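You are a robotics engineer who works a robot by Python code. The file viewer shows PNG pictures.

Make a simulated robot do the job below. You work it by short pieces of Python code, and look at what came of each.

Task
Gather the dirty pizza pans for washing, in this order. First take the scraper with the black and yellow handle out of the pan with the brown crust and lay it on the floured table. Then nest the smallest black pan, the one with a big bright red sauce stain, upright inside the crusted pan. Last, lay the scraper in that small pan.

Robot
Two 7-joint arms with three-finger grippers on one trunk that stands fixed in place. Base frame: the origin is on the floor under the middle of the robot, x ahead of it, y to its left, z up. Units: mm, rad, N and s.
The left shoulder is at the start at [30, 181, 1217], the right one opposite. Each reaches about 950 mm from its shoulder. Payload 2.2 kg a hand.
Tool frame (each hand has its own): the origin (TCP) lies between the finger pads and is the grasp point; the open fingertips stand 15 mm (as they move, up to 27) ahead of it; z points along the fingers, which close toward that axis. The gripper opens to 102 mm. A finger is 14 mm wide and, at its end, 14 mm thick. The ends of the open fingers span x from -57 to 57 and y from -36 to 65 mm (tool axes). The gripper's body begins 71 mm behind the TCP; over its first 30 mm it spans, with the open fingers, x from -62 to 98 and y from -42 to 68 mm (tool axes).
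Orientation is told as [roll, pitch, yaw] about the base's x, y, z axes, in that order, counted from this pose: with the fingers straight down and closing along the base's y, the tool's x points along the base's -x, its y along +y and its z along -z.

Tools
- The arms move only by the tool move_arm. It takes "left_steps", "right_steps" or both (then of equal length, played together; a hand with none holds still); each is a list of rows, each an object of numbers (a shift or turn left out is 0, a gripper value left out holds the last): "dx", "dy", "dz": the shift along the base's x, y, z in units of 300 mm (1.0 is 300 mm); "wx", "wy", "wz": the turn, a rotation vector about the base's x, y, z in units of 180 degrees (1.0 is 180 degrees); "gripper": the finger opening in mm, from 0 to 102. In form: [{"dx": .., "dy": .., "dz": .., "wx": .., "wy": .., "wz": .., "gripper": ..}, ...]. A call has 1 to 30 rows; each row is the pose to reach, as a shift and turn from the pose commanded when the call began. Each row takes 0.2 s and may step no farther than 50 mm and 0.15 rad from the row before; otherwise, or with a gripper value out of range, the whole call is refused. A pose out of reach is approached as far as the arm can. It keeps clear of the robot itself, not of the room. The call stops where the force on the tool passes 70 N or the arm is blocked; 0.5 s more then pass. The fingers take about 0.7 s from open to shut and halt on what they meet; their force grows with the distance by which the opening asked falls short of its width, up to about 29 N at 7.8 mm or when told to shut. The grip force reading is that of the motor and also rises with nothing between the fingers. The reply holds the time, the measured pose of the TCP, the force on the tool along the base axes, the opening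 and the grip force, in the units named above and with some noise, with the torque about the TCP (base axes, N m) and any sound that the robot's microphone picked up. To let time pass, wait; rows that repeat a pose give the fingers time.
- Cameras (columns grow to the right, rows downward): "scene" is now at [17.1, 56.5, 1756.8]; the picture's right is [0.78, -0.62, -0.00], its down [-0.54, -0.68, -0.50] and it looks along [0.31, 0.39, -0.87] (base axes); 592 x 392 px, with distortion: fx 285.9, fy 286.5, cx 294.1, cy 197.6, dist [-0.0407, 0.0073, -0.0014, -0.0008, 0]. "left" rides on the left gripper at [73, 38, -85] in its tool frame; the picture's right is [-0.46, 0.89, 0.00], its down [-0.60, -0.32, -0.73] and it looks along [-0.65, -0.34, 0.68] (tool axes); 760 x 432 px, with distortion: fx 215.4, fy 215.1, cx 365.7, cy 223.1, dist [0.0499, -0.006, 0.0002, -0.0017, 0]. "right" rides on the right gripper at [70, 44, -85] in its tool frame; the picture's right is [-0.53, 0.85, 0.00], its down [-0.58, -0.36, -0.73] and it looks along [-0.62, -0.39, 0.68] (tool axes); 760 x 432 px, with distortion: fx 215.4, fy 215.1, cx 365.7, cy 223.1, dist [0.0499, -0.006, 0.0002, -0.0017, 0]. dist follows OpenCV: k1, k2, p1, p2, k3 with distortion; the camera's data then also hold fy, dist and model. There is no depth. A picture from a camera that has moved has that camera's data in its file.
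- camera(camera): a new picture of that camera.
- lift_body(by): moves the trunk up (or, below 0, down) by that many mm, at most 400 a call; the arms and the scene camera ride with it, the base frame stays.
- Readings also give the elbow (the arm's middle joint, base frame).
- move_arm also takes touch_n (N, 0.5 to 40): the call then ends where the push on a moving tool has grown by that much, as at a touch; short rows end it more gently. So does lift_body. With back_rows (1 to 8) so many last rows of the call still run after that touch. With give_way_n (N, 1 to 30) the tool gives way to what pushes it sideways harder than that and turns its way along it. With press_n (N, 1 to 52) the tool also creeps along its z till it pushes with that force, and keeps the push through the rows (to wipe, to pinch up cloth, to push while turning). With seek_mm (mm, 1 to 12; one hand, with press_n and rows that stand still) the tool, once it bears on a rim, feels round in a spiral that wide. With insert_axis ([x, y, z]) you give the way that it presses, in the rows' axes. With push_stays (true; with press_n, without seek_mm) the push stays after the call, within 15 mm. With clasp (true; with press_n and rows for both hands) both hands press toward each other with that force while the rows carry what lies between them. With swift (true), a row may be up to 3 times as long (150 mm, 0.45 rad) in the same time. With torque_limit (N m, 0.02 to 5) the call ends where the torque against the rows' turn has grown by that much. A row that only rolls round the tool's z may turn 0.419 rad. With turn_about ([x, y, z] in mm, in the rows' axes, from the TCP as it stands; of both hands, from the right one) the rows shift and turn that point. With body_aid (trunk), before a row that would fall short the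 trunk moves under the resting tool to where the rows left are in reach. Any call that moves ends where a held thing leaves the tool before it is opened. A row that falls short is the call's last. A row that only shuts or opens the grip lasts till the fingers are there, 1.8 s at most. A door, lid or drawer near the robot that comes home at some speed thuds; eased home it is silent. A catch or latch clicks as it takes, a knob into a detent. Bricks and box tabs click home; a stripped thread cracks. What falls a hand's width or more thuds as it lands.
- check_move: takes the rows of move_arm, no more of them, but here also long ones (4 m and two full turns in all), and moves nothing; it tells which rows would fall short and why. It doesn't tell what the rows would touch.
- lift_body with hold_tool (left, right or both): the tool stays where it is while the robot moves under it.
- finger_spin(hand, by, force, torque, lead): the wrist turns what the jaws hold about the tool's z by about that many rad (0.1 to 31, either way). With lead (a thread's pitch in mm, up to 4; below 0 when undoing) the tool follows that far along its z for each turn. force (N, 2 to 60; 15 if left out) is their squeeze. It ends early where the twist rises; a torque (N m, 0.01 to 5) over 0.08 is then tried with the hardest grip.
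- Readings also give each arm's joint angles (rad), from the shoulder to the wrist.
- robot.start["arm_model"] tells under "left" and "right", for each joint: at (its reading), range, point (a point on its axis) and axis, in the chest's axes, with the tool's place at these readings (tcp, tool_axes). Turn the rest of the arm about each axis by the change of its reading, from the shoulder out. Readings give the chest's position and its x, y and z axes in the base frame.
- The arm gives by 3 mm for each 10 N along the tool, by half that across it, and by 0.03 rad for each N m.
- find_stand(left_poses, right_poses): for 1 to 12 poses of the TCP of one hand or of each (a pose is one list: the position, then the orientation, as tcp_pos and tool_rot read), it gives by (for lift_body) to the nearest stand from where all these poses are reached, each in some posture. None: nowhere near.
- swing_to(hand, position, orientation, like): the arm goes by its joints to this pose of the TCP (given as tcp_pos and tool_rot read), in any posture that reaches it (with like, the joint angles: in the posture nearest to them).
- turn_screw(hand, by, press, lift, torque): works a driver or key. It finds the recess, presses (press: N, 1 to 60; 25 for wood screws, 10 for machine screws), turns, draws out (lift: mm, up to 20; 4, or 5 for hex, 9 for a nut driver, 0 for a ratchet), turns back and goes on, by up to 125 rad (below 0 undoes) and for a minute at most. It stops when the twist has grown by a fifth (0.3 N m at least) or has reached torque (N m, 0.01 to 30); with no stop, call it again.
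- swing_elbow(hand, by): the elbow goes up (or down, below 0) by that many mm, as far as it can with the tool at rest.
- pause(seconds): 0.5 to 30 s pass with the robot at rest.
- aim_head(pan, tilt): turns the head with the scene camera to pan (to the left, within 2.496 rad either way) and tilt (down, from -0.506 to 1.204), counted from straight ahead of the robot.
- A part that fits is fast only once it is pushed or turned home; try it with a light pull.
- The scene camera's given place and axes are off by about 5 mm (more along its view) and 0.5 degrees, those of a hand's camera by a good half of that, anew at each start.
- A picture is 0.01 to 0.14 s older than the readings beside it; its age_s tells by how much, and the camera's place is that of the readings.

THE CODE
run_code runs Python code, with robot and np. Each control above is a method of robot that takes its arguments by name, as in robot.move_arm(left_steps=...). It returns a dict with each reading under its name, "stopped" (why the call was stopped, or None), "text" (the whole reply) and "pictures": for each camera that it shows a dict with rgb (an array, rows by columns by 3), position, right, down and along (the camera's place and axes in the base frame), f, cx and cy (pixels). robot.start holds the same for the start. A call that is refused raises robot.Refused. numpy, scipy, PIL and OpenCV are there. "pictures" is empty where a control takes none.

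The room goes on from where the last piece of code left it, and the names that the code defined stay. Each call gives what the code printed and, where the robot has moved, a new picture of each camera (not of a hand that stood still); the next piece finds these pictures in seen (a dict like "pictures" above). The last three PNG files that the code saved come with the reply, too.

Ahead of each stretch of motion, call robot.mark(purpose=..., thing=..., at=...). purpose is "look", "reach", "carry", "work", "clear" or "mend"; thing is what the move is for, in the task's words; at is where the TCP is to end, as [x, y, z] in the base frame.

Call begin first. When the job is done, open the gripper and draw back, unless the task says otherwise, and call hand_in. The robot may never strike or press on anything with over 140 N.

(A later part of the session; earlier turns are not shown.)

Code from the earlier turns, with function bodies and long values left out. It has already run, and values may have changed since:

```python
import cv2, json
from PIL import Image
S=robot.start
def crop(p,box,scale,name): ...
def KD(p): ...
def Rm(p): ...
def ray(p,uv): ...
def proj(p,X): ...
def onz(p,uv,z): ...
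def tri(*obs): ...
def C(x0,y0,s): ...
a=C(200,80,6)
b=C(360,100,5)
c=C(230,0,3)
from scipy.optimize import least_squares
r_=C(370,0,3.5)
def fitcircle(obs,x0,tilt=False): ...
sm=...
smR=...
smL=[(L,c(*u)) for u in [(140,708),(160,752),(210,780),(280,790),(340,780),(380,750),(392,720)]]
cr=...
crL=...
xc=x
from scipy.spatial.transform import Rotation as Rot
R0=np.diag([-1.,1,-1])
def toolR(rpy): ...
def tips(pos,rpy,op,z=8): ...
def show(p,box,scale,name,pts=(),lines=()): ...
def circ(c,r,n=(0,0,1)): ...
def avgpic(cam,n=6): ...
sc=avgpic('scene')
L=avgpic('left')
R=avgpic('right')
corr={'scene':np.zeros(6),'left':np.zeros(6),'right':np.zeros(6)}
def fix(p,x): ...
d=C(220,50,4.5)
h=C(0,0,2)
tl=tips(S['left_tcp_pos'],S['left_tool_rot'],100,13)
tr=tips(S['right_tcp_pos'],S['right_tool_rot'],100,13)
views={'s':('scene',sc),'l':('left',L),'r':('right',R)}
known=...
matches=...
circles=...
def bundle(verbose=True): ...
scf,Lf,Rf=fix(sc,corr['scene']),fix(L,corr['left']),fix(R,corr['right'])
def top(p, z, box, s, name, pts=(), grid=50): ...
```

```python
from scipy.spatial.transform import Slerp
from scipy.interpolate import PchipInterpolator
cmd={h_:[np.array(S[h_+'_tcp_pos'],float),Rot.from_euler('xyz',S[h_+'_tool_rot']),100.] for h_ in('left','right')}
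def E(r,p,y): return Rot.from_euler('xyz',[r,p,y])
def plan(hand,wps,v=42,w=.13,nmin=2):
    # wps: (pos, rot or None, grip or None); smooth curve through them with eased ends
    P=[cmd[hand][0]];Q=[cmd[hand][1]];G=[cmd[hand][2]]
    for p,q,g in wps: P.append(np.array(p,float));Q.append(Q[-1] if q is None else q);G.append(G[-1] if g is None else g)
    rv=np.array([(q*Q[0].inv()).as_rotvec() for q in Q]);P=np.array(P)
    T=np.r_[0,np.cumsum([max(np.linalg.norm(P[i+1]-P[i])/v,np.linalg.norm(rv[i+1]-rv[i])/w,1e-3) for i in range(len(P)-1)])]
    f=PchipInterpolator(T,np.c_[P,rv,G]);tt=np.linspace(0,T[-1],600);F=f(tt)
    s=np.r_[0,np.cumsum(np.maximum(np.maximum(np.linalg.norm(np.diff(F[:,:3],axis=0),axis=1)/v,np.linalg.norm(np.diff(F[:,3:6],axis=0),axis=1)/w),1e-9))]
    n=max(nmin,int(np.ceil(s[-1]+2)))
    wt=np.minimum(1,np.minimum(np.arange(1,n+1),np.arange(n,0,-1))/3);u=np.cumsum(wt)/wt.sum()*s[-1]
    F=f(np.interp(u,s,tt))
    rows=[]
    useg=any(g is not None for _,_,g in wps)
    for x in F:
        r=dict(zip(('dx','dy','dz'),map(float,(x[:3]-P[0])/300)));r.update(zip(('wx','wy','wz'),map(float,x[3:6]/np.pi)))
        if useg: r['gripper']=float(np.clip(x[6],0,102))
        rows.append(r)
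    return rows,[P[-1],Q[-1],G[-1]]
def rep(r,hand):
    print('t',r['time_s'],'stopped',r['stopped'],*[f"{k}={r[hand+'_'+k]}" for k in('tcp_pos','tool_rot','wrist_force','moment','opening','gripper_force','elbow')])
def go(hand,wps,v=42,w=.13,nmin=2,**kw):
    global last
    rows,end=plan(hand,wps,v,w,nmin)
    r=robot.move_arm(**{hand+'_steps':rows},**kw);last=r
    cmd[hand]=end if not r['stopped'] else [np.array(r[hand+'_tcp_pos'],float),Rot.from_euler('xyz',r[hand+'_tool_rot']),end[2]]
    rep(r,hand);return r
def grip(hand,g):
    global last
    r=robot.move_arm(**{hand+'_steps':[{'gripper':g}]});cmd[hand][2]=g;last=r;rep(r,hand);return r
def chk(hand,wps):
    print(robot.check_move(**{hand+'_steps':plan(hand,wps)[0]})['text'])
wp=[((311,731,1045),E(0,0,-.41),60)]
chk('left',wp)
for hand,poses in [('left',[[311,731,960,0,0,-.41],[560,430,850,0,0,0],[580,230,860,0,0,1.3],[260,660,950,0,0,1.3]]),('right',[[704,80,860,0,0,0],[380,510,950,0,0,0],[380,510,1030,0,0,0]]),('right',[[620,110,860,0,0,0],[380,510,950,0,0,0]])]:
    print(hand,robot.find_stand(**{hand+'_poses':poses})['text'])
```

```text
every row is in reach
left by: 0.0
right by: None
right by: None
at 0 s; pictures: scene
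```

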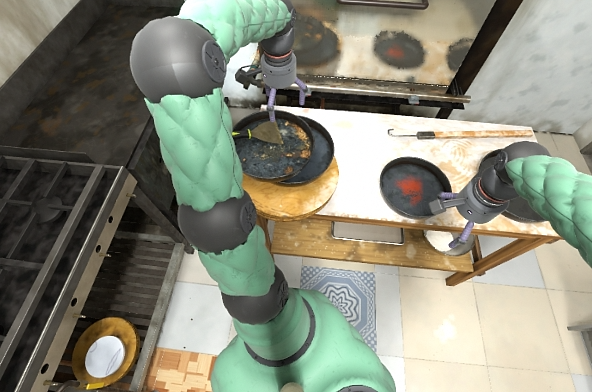

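```python
robot.mark(purpose='reach',thing='scraper with the black and yellow handle',at=[311,731,962])
go('left',wp)
L1=avgpic('left');s1=avgpic('scene')
L1f=fix(L1,corr['left']);s1f=fix(s1,corr['scene'])
show(L1f,(130,0,630,330),3,'a.png')
show(s1f,(180,60,360,220),6,'b.png')
top(L1f,955,(200,500,600,850),3.5,'c.png')
```

```text
t 3.2 stopped None tcp_pos=[310.5, 728.6, 1047.7] tool_rot=[0.0, 0.0, -0.413] wrist_force=[0.4, -0.6, -0.3] moment=[0.0, 0.02, -0.01] opening=57.0 gripper_force=0.1 elbow=[137.5, 464.5, 1436.7]
at 3 s; pictures: scene, left, a.png, b.png, c.png
```

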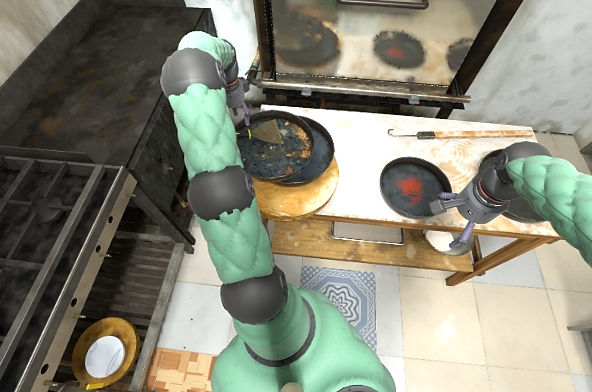

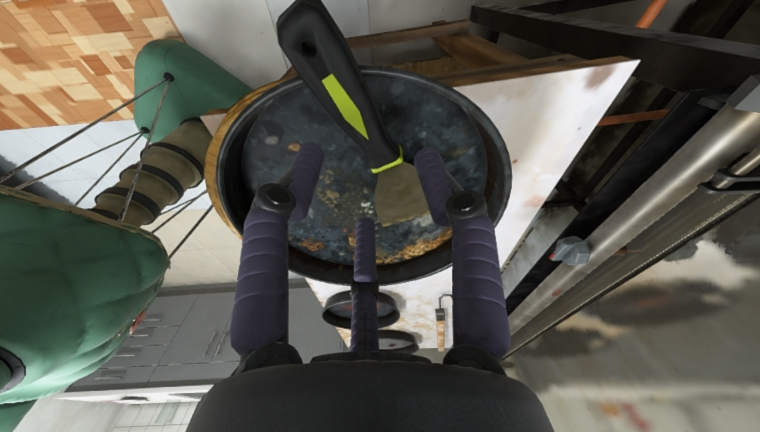

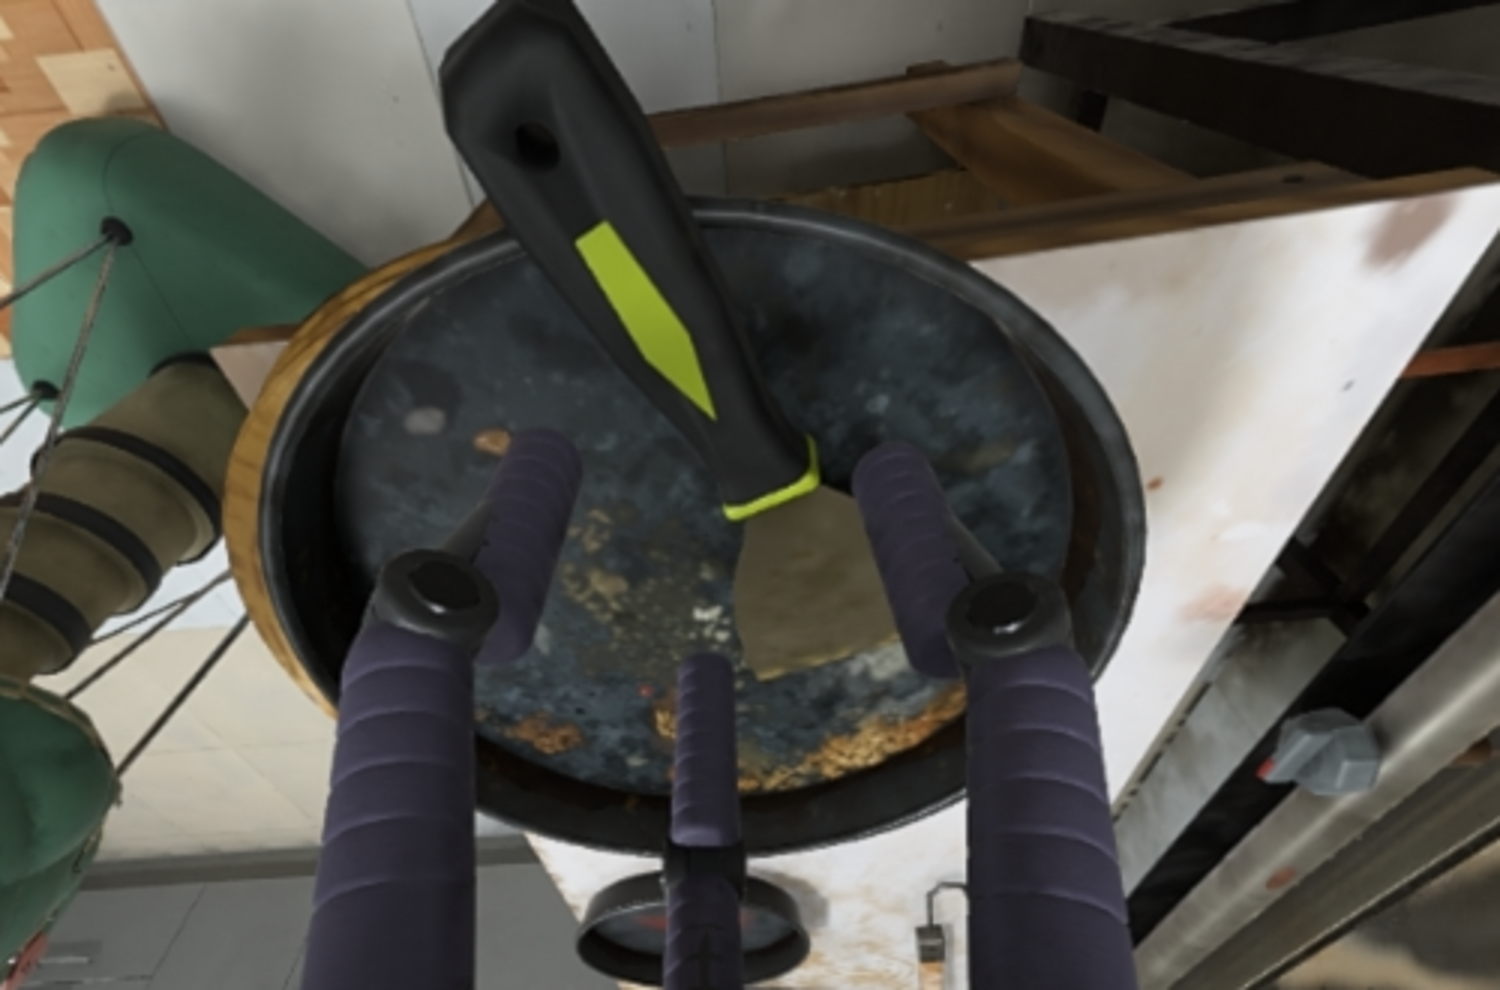

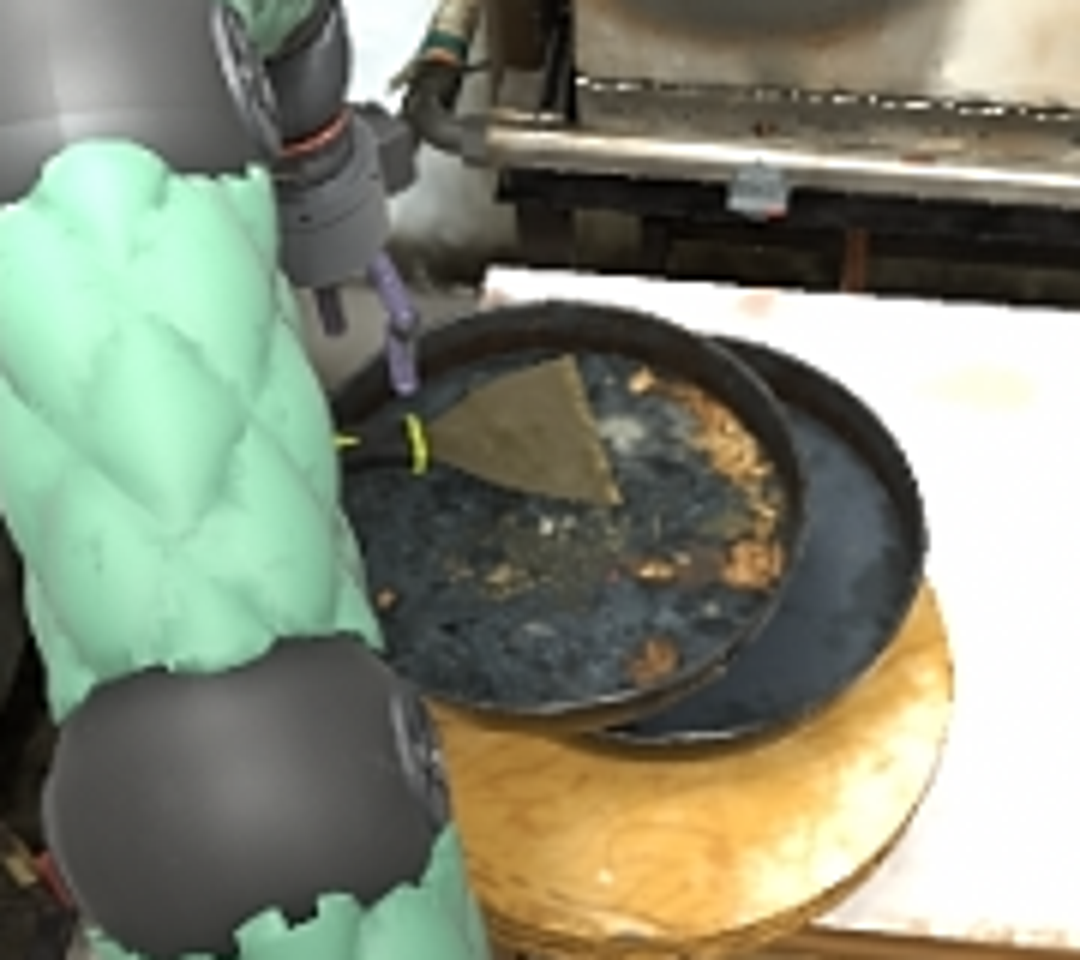

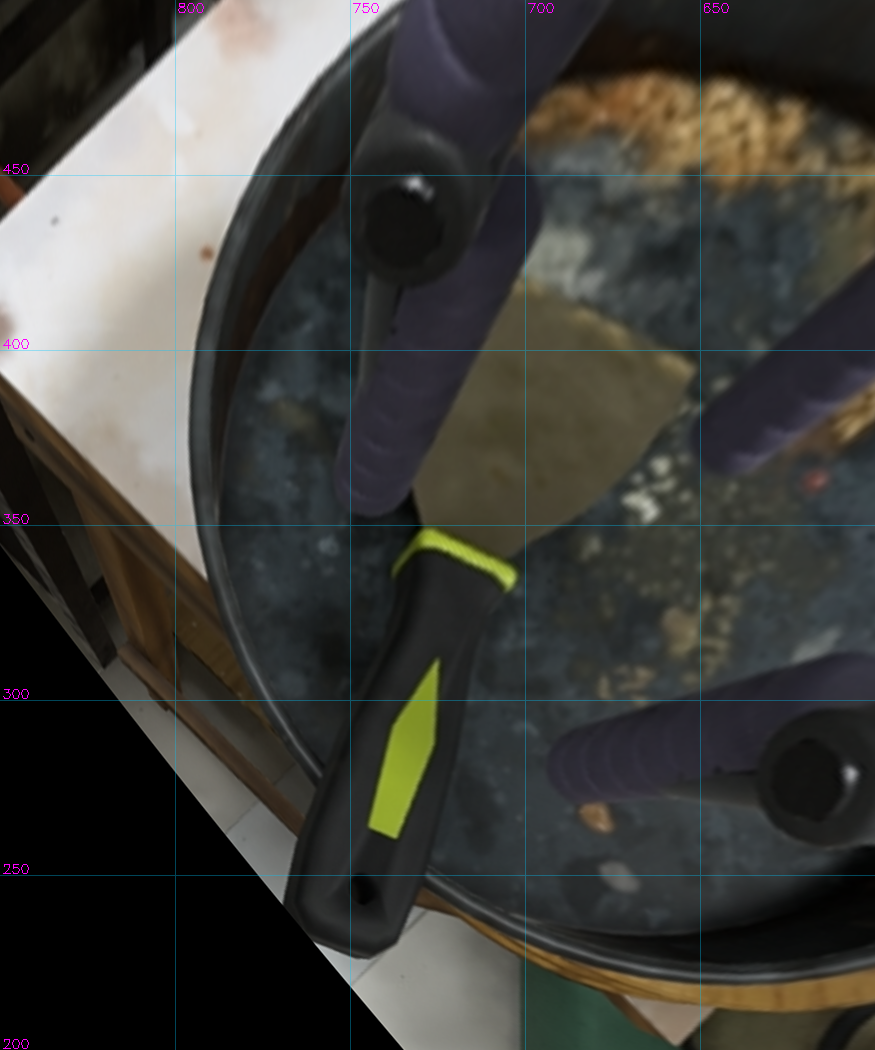

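```python
e=C(130,0,3);a1=C(180,60,6)
views['l1']=('left',L1);views['s1']=('scene',s1)
matches['bladeA']['l1']=e(759,680);matches['red']['l1']=e(646,691);matches['white']['l1']=e(707,614)
matches['corner']={'s':a(368,150),'l':c(1240,65),'l1':(640,60)}
matches['crumb']={'s':a(265,478),'l1':e(492,441)}
matches['ytip']={'s':a(241,321),'l1':e(715,421)}
matches['colL']={'s':a(302,333),'l1':e(735,515)}
matches['colR']={'s':a(291,297),'l1':e(812,481)}
matches['dot']={'l':c(1061,219),'l1':e(1348,385)}
matches['bladeB']={'s1':a1(572,354),'l':c(880,220)}
matches['knob']={'s':d(398,204),'l':c(910,522),'l1':e(1266,768)}
circles['crust'][0].extend([('l1',e(*u)) for u in [(500,238),(400,285),(320,360),(275,450),(268,540),(290,635),(325,695),(720,206),(830,213),(940,258),(1040,335),(1110,425),(1138,520),(1125,615),(500,818),(600,845),(800,850),(900,823)]])
t1=tips(last['left_tcp_pos'],last['left_tool_rot'],57,22)
B=bundle()
L1f=fix(L1,corr['left']);s1f=fix(s1,corr['scene']);scf,Lf,Rf=fix(sc,corr['scene']),fix(L,corr['left']),fix(R,corr['right'])
print(L1['position'])
y=B['crust']
show(L1f,(130,0,630,330),3,'a.png',list(t1),[circ(y[:3],y[3],(y[4],y[5],1))])
show(s1f,(180,60,360,220),6,'b.png',list(t1),[circ(y[:3],y[3],(y[4],y[5],1))])
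for z in(960,970,980,990): print(z,'hole',onz(L1f,e(537,145),z),'yend',onz(L1f,e(593,231),z),'end',onz(L1f,e(470,25),z))
```

```text
scene [3.53, -1.36, 5.46, -0.81, 0.06, 0.25]
left [-1.2, -2.66, -0.3, -0.26, -0.05, -0.46]
right [0.38, -0.55, 1.16, 0.25, -0.41, 0.01]
bladeA [422.1 624.4 919.7]
blob [493.2 695.  920.1]
red [383.9 582.6 919.4]
white [375.5 640.7 917.9]
crust3 [406.2 569.1 922.2]
hook [876.  452.6 832.4]
stain [746.5 612.3 808.6]
ferr [930.  363.  833.4]
sauce [669.6 259.4 848.3]
pink [663.4 775.8 826.6]
corner [527.9 929.1 827.4]
crumb [268.1 656.7 918. ]
ytip [308.6 729.3 965.2]
colL [335.6 706.1 955.8]
colR [344.1 730.9 959.3]
dot [564.5 866.1 827.8]
bladeB [466.3 734.3 930.7]
knob [648.9 750.2 937.2]
small [703.086, 205.626, 868.384, 128.372, -0.0, -0.0]
crust [376.822, 637.079, 951.459, 158.02, -0.007, -0.004]
rms 0.9075356686164295 max 3.7404429719136214
[ 259.4  791.2 1131.8]
960 hole [246.1 748.8 960. ] yend [262.2 743.6 960. ] end [229.  756.1 960. ]
970 hole [246.7 751.4 970. ] yend [262.  746.4 970. ] end [230.7 758.3 970. ]
980 hole [247.4 753.9 980. ] yend [261.7 749.3 980. ] end [232.4 760.4 980. ]
990 hole [248.  756.4 990. ] yend [261.4 752.1 990. ] end [234.  762.5 990. ]
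at 3 s; pictures: a.png, b.png
```

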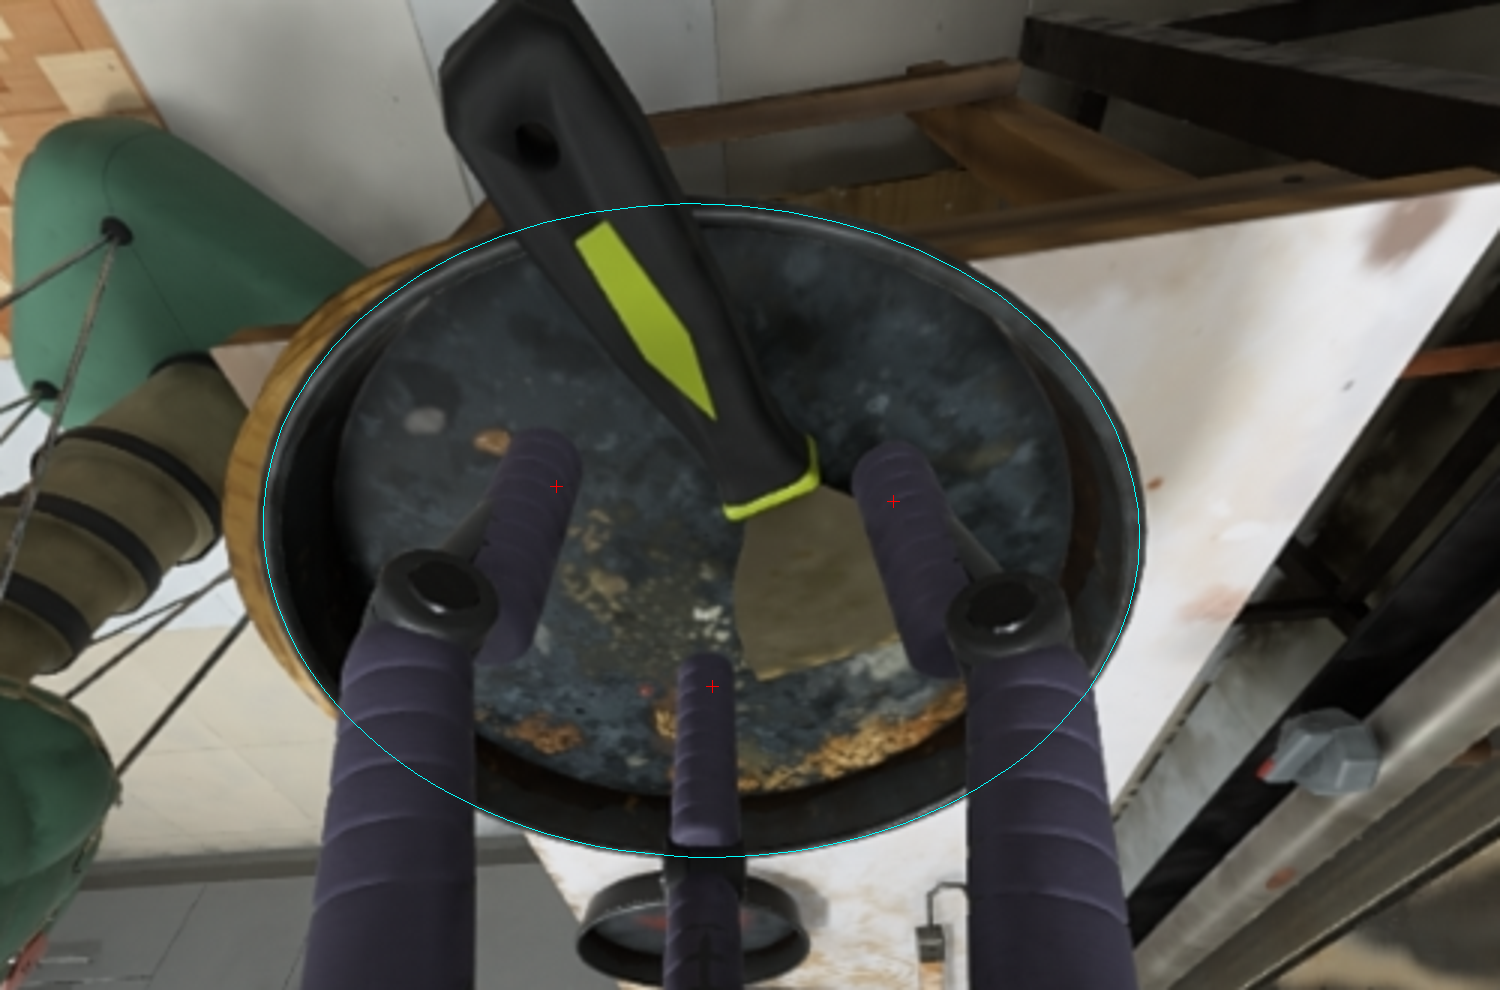

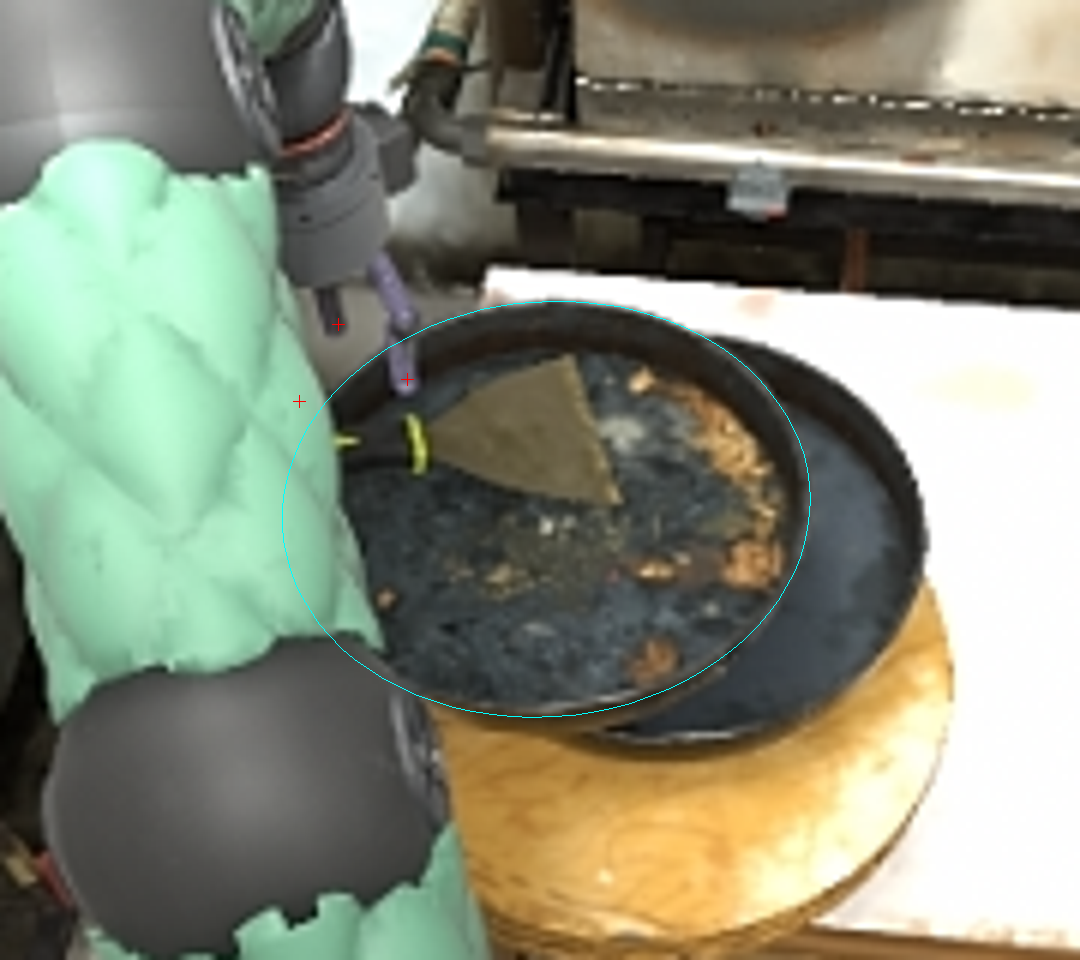

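```python
def sync(hand,r=None):
    r=r or last
    cmd[hand][0]=np.array(r[hand+'_tcp_pos'],float);cmd[hand][1]=Rot.from_euler('xyz',r[hand+'_tool_rot'])
r=robot.camera(camera='left');print(r['text'])
sync('left')
go('left',[((303.5,723.5,995),E(0,.18,-.365),None),((300.3,724.4,974.5),None,None)],v=30)
L2=avgpic('left',3);L2f=fix(L2,corr['left'])
show(L2f,(130,0,630,330),3,'a.png')
```

```text
taken
t 4.5 stopped None tcp_pos=[299.8, 724.4, 974.5] tool_rot=[-0.001, 0.182, -0.362] wrist_force=[-0.7, 0.0, 0.3] moment=[0.01, 0.0, -0.03] opening=57.0 gripper_force=0.1 elbow=[162.4, 477.9, 1400.7]
at 5 s; pictures: scene, left, a.png
```

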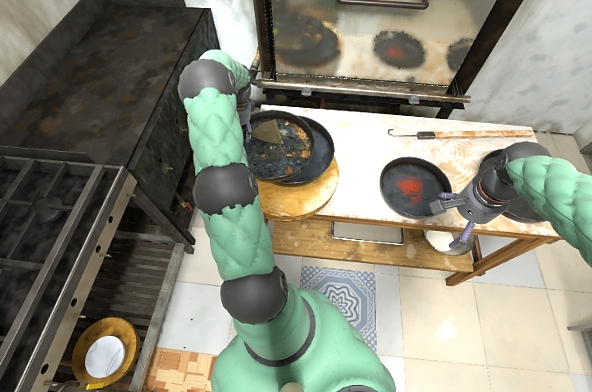

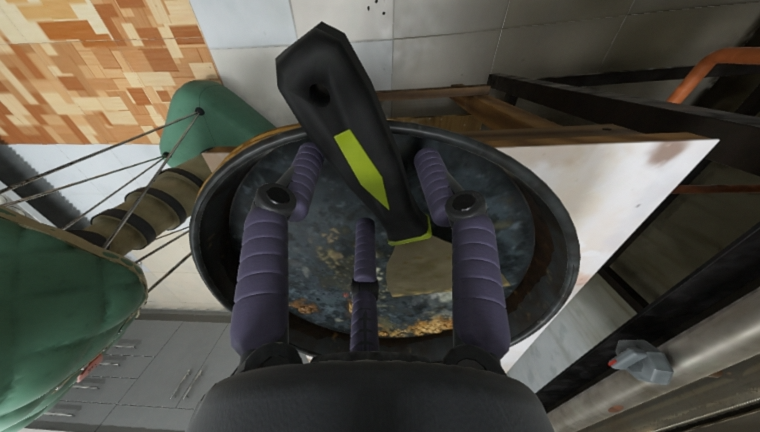

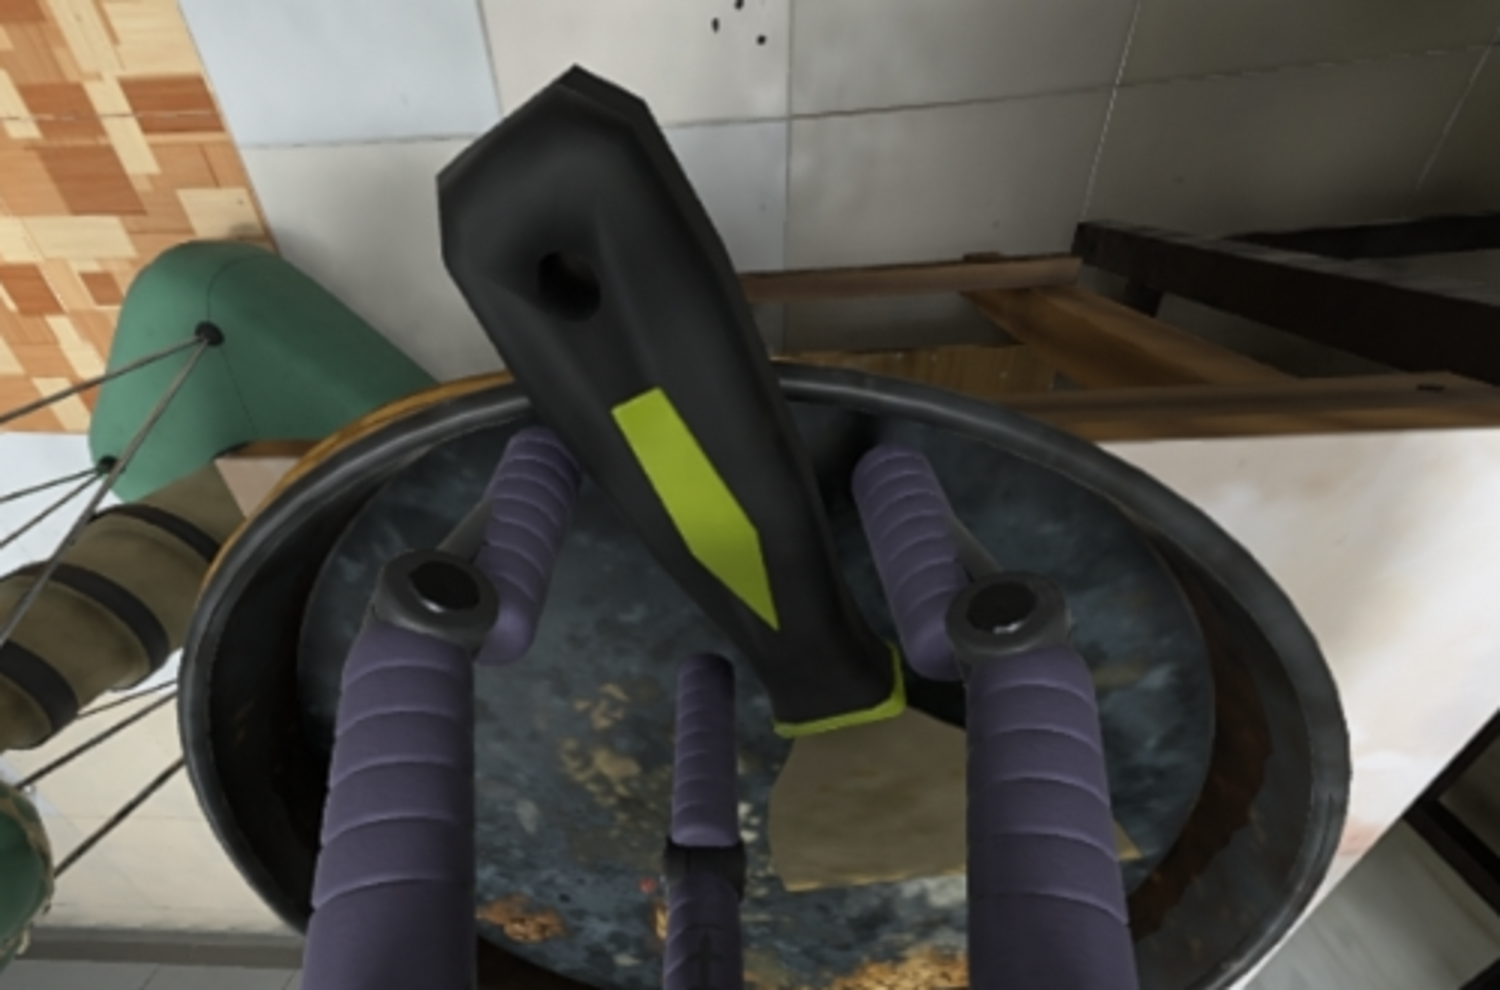

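```python
for n,u,v in [('ytip',e(715,421),e(778,629)),('y1',e(576,240),e(612,410)),('y2',e(608,222),e(659,388)),('colL',e(730,519),e(780,737)),('colR',e(817,485),e(903,714)),('bladeA',e(759,680),e(787,891)),('red',e(646,691),e(647,884))]:
    X,er=tri((L1f,u),(L2f,v));print(n,X,er,'tool',toolR(last['left_tool_rot']).T@(X-last['left_tcp_pos']))
print(tri((L1f,e(715,421)),(L2f,e(778,629)),(scf,a(241,321))))
```

```text
ytip [308.1 730.4 967.2] [0.3, 0.3] tool [-6.9  8.5  6.1]
y1 [260.  747.1 983.9] [0.2, 0.2] tool [46.3  7.1 -1.1]
y2 [263.1 752.4 980.3] [0.0, 0.0] tool [44.6 13.2  2.3]
colL [333.1 707.  961.2] [0.3, 0.3] tool [-39.1  -4.5   6.3]
colR [343.3 733.1 964.9] [0.2, 0.2] tool [-38.7  23.6   2.6]
bladeA [417.9 628.9 924.9] [0.2, 0.2] tool [-150.9  -47.5   22.7]
red [385.  582.  918.5] [0.3, 0.3] tool [-138.  -103.    31.6]
(array([308.6, 729.5, 965.1]), [0.2, 0.6, 0.5])
at 5 s; pictures: none, as the robot has not moved
```

```python
lo=[(s1f,a1(*u)) for u in [(725,337),(790,358),(860,405),(905,465),(924,540),(910,605),(865,675),(790,722),(700,740),(620,736)]]+[(Lf,c(*u)) for u in [(258,310),(285,390),(340,475),(430,535),(520,551),(620,535),(680,508)]]
xl,f=fitcircle(lo,[420,585,918,158]);print('lower pan',xl,f)
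bo=[(s1f,a1(*u)) for u in [(945,630),(950,710),(905,810),(820,885),(720,925),(600,935),(490,910)]]+[(Lf,c(*u)) for u in [(25,30),(50,190),(110,335),(200,440),(300,500),(370,517)]]
xb,f=fitcircle(bo,[370,575,885,215]);print('board',xb,f)
grip('left',0)
```

```text
lower pan [439.8 601.  908.4 160.8] [ 2.7  1.  -1.  -1.4 -0.2 -0.1  3.   2.5 -1.1 -3.   0.9 -0.5  0.3 -0.
 -1.  -0.8 -1.1]
board [378.5 548.1 876.6 189.3] [ 0.4  1.6 -0.4 -1.5 -1.6  0.1  2.9 -3.2 -0.8  2.8  2.4  0.1 -2.8]
t 5.7 stopped None tcp_pos=[300.2, 724.1, 974.4] tool_rot=[0.008, 0.179, -0.362] wrist_force=[0.9, 0.0, 2.0] moment=[0.14, 0.06, -0.01] opening=42.8 gripper_force=27.8 elbow=[161.9, 478.8, 1399.0]
at 6 s; pictures: scene, left
```

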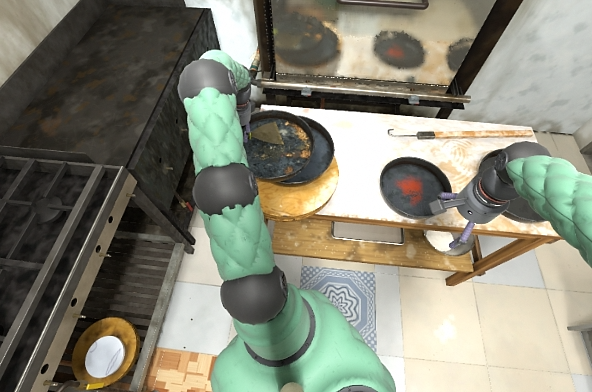

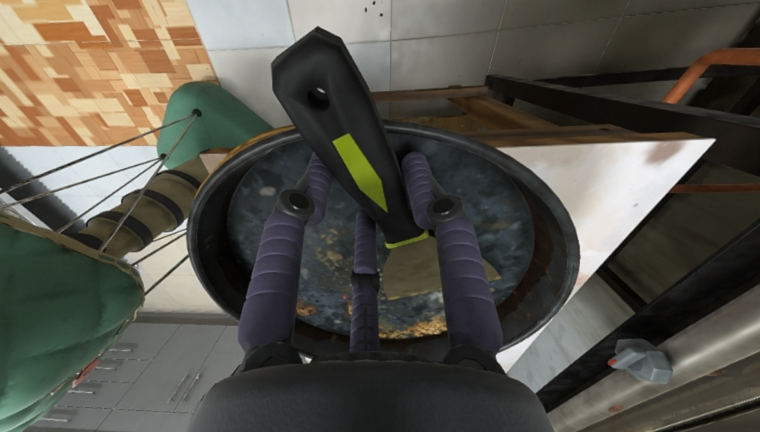

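```python
wp=[((302,722,1025),E(0,.15,-.362),None),((400,640,1045),E(0,.06,-.05),None),((590,480,1010),E(0,0,.52),None),((640,440,930),E(0,0,.65),None),((640,440,885),None,None)]
chk('left',wp)
robot.mark(purpose='carry',thing='scraper with the black and yellow handle',at=[640,440,856])
go('left',wp)
L3=avgpic('left',4);s3=avgpic('scene',6);L3f=fix(L3,corr['left']);s3f=fix(s3,corr['scene'])
y=B['crust']
show(L3f,(130,0,630,330),3,'a.png')
show(s3f,(220,90,460,240),6,'b.png',list(tips(last['left_tcp_pos'],last['left_tool_rot'],43,24)),[circ(y[:3],y[3],(y[4],y[5],1))])
```

```text
every row is in reach
t 9.5 stopped None tcp_pos=[639.9, 439.5, 884.3] tool_rot=[0.0, -0.002, 0.653] wrist_force=[0.1, -0.4, -0.8] moment=[-0.03, 0.01, 0.0] opening=42.8 gripper_force=28.0 elbow=[345.1, 360.1, 1292.5]
at 9 s; pictures: scene, left, a.png, b.png
```

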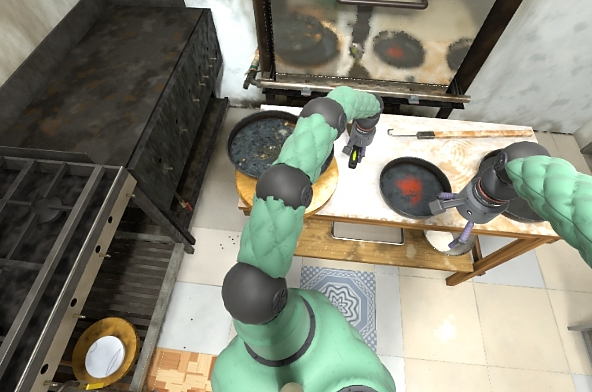

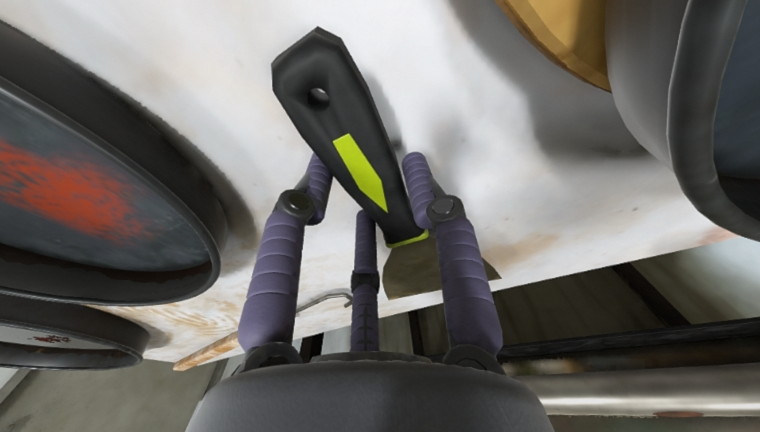

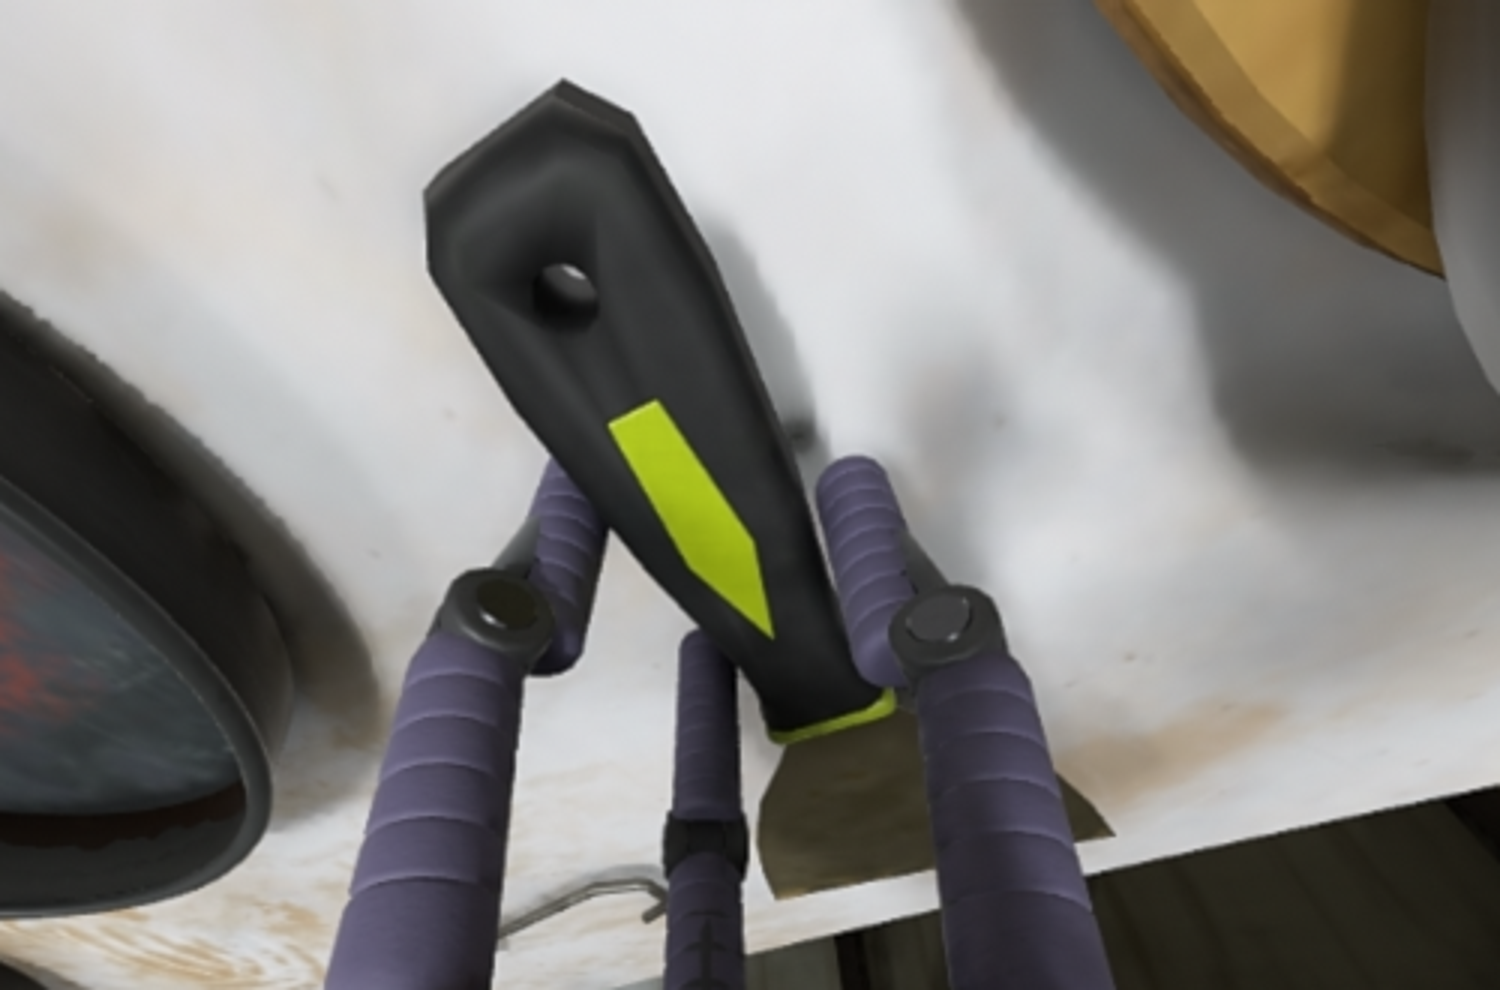

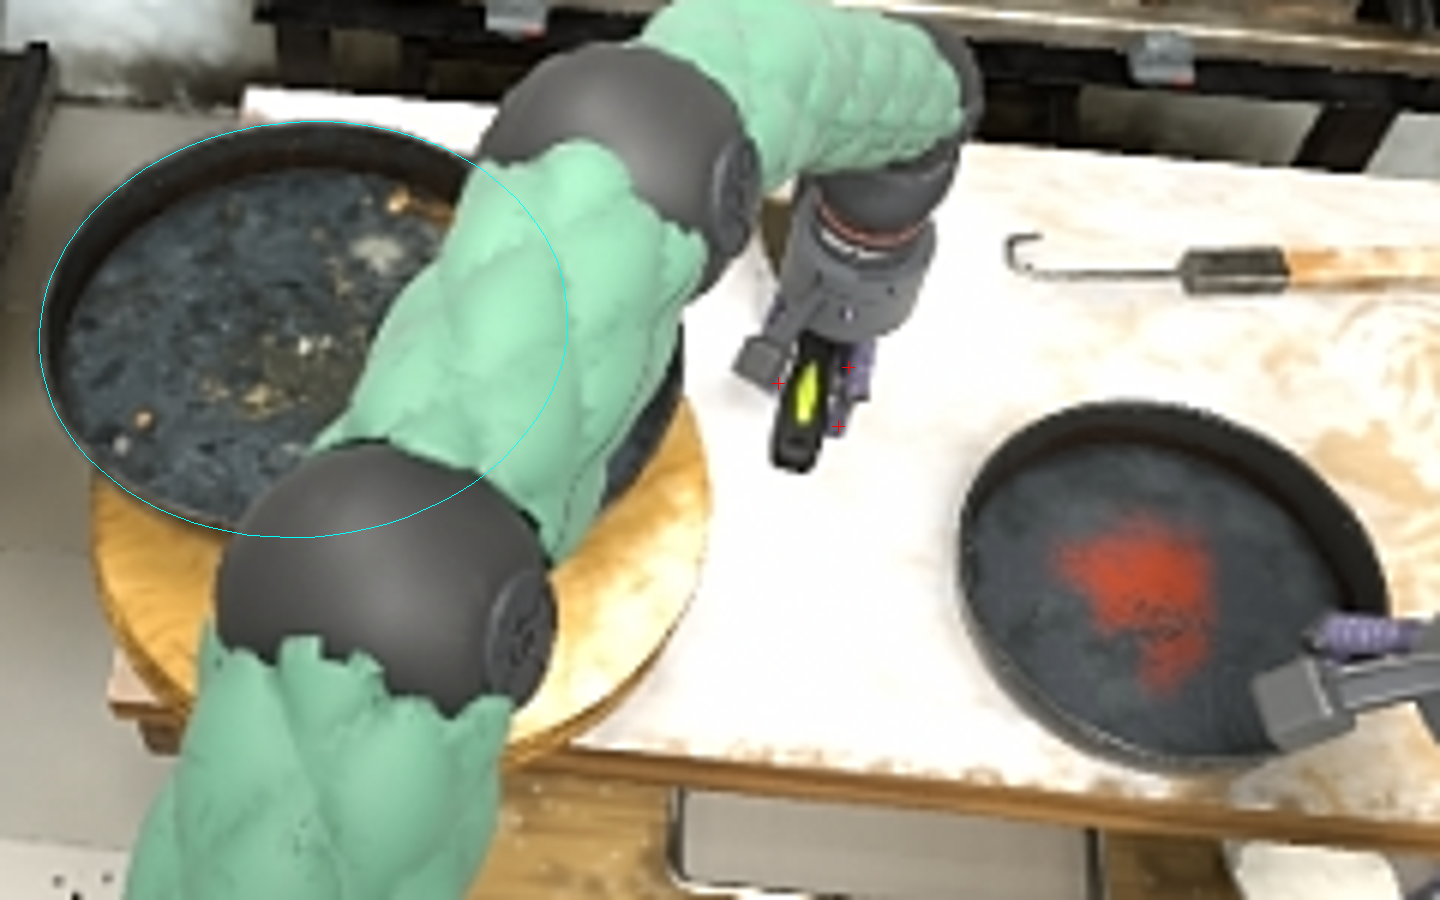

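```python
go('left',[((640,440,849),None,None)],v=8,touch_n=3)
```

```text
t 11.7 stopped stopped in row 7 (left hand): the force on the tool changed by as much as was asked; the commanded pose now lies on the row's line, as far along as the tool got tcp_pos=[640.4, 439.6, 857.3] tool_rot=[0.0, -0.002, 0.653] wrist_force=[-0.2, 1.3, 2.0] moment=[-0.07, 0.0, 0.0] opening=42.8 gripper_force=27.8 elbow=[349.7, 361.1, 1272.0]
at 12 s; pictures: scene, left
```

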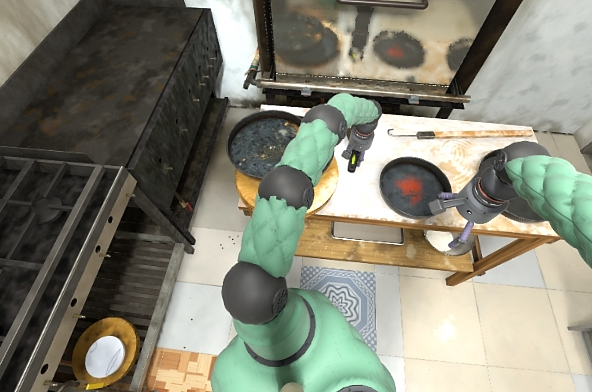

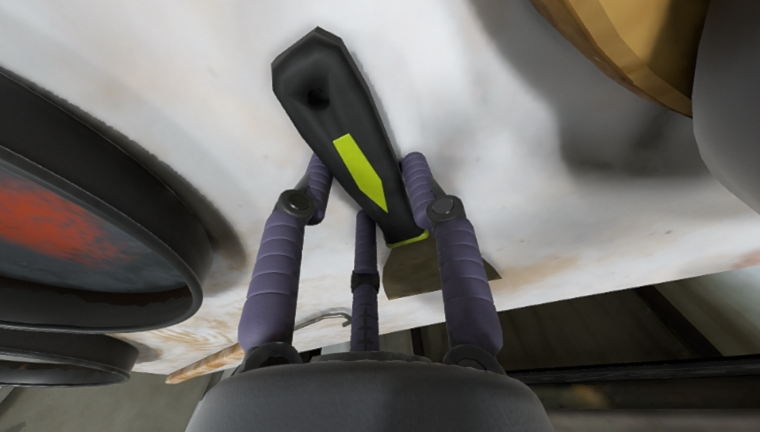

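```python
robot.mark(purpose='clear',thing='scraper with the black and yellow handle',at=[640,440,900])
grip('left',62)
put_pose=(np.array(last['left_tcp_pos']),list(last['left_tool_rot']))
L4=avgpic('left',6);L4f=fix(L4,corr['left'])
def gam(p,g=.55):
    q=dict(p);q['rgb']=255*(np.asarray(p['rgb'],float)/255)**g;return q
y=B['small']
show(gam(L3f),(0,0,280,380),3.5,'a.png',[],[circ(y[:3],y[3])])
show(gam(L4f),(0,0,280,380),3.5,'b.png',[],[circ(y[:3],y[3])])
show(gam(Rf,.7),(430,10,660,210),5,'c.png',[],[circ(y[:3],y[3])])
```

```text
t 12.4 stopped None tcp_pos=[640.2, 439.7, 856.5] tool_rot=[-0.002, 0.0, 0.653] wrist_force=[-0.1, 0.7, 0.2] moment=[0.04, -0.03, -0.04] opening=59.7 gripper_force=0.2 elbow=[351.8, 363.4, 1273.9]
at 12 s; pictures: scene, left, a.png, b.png, c.png
```

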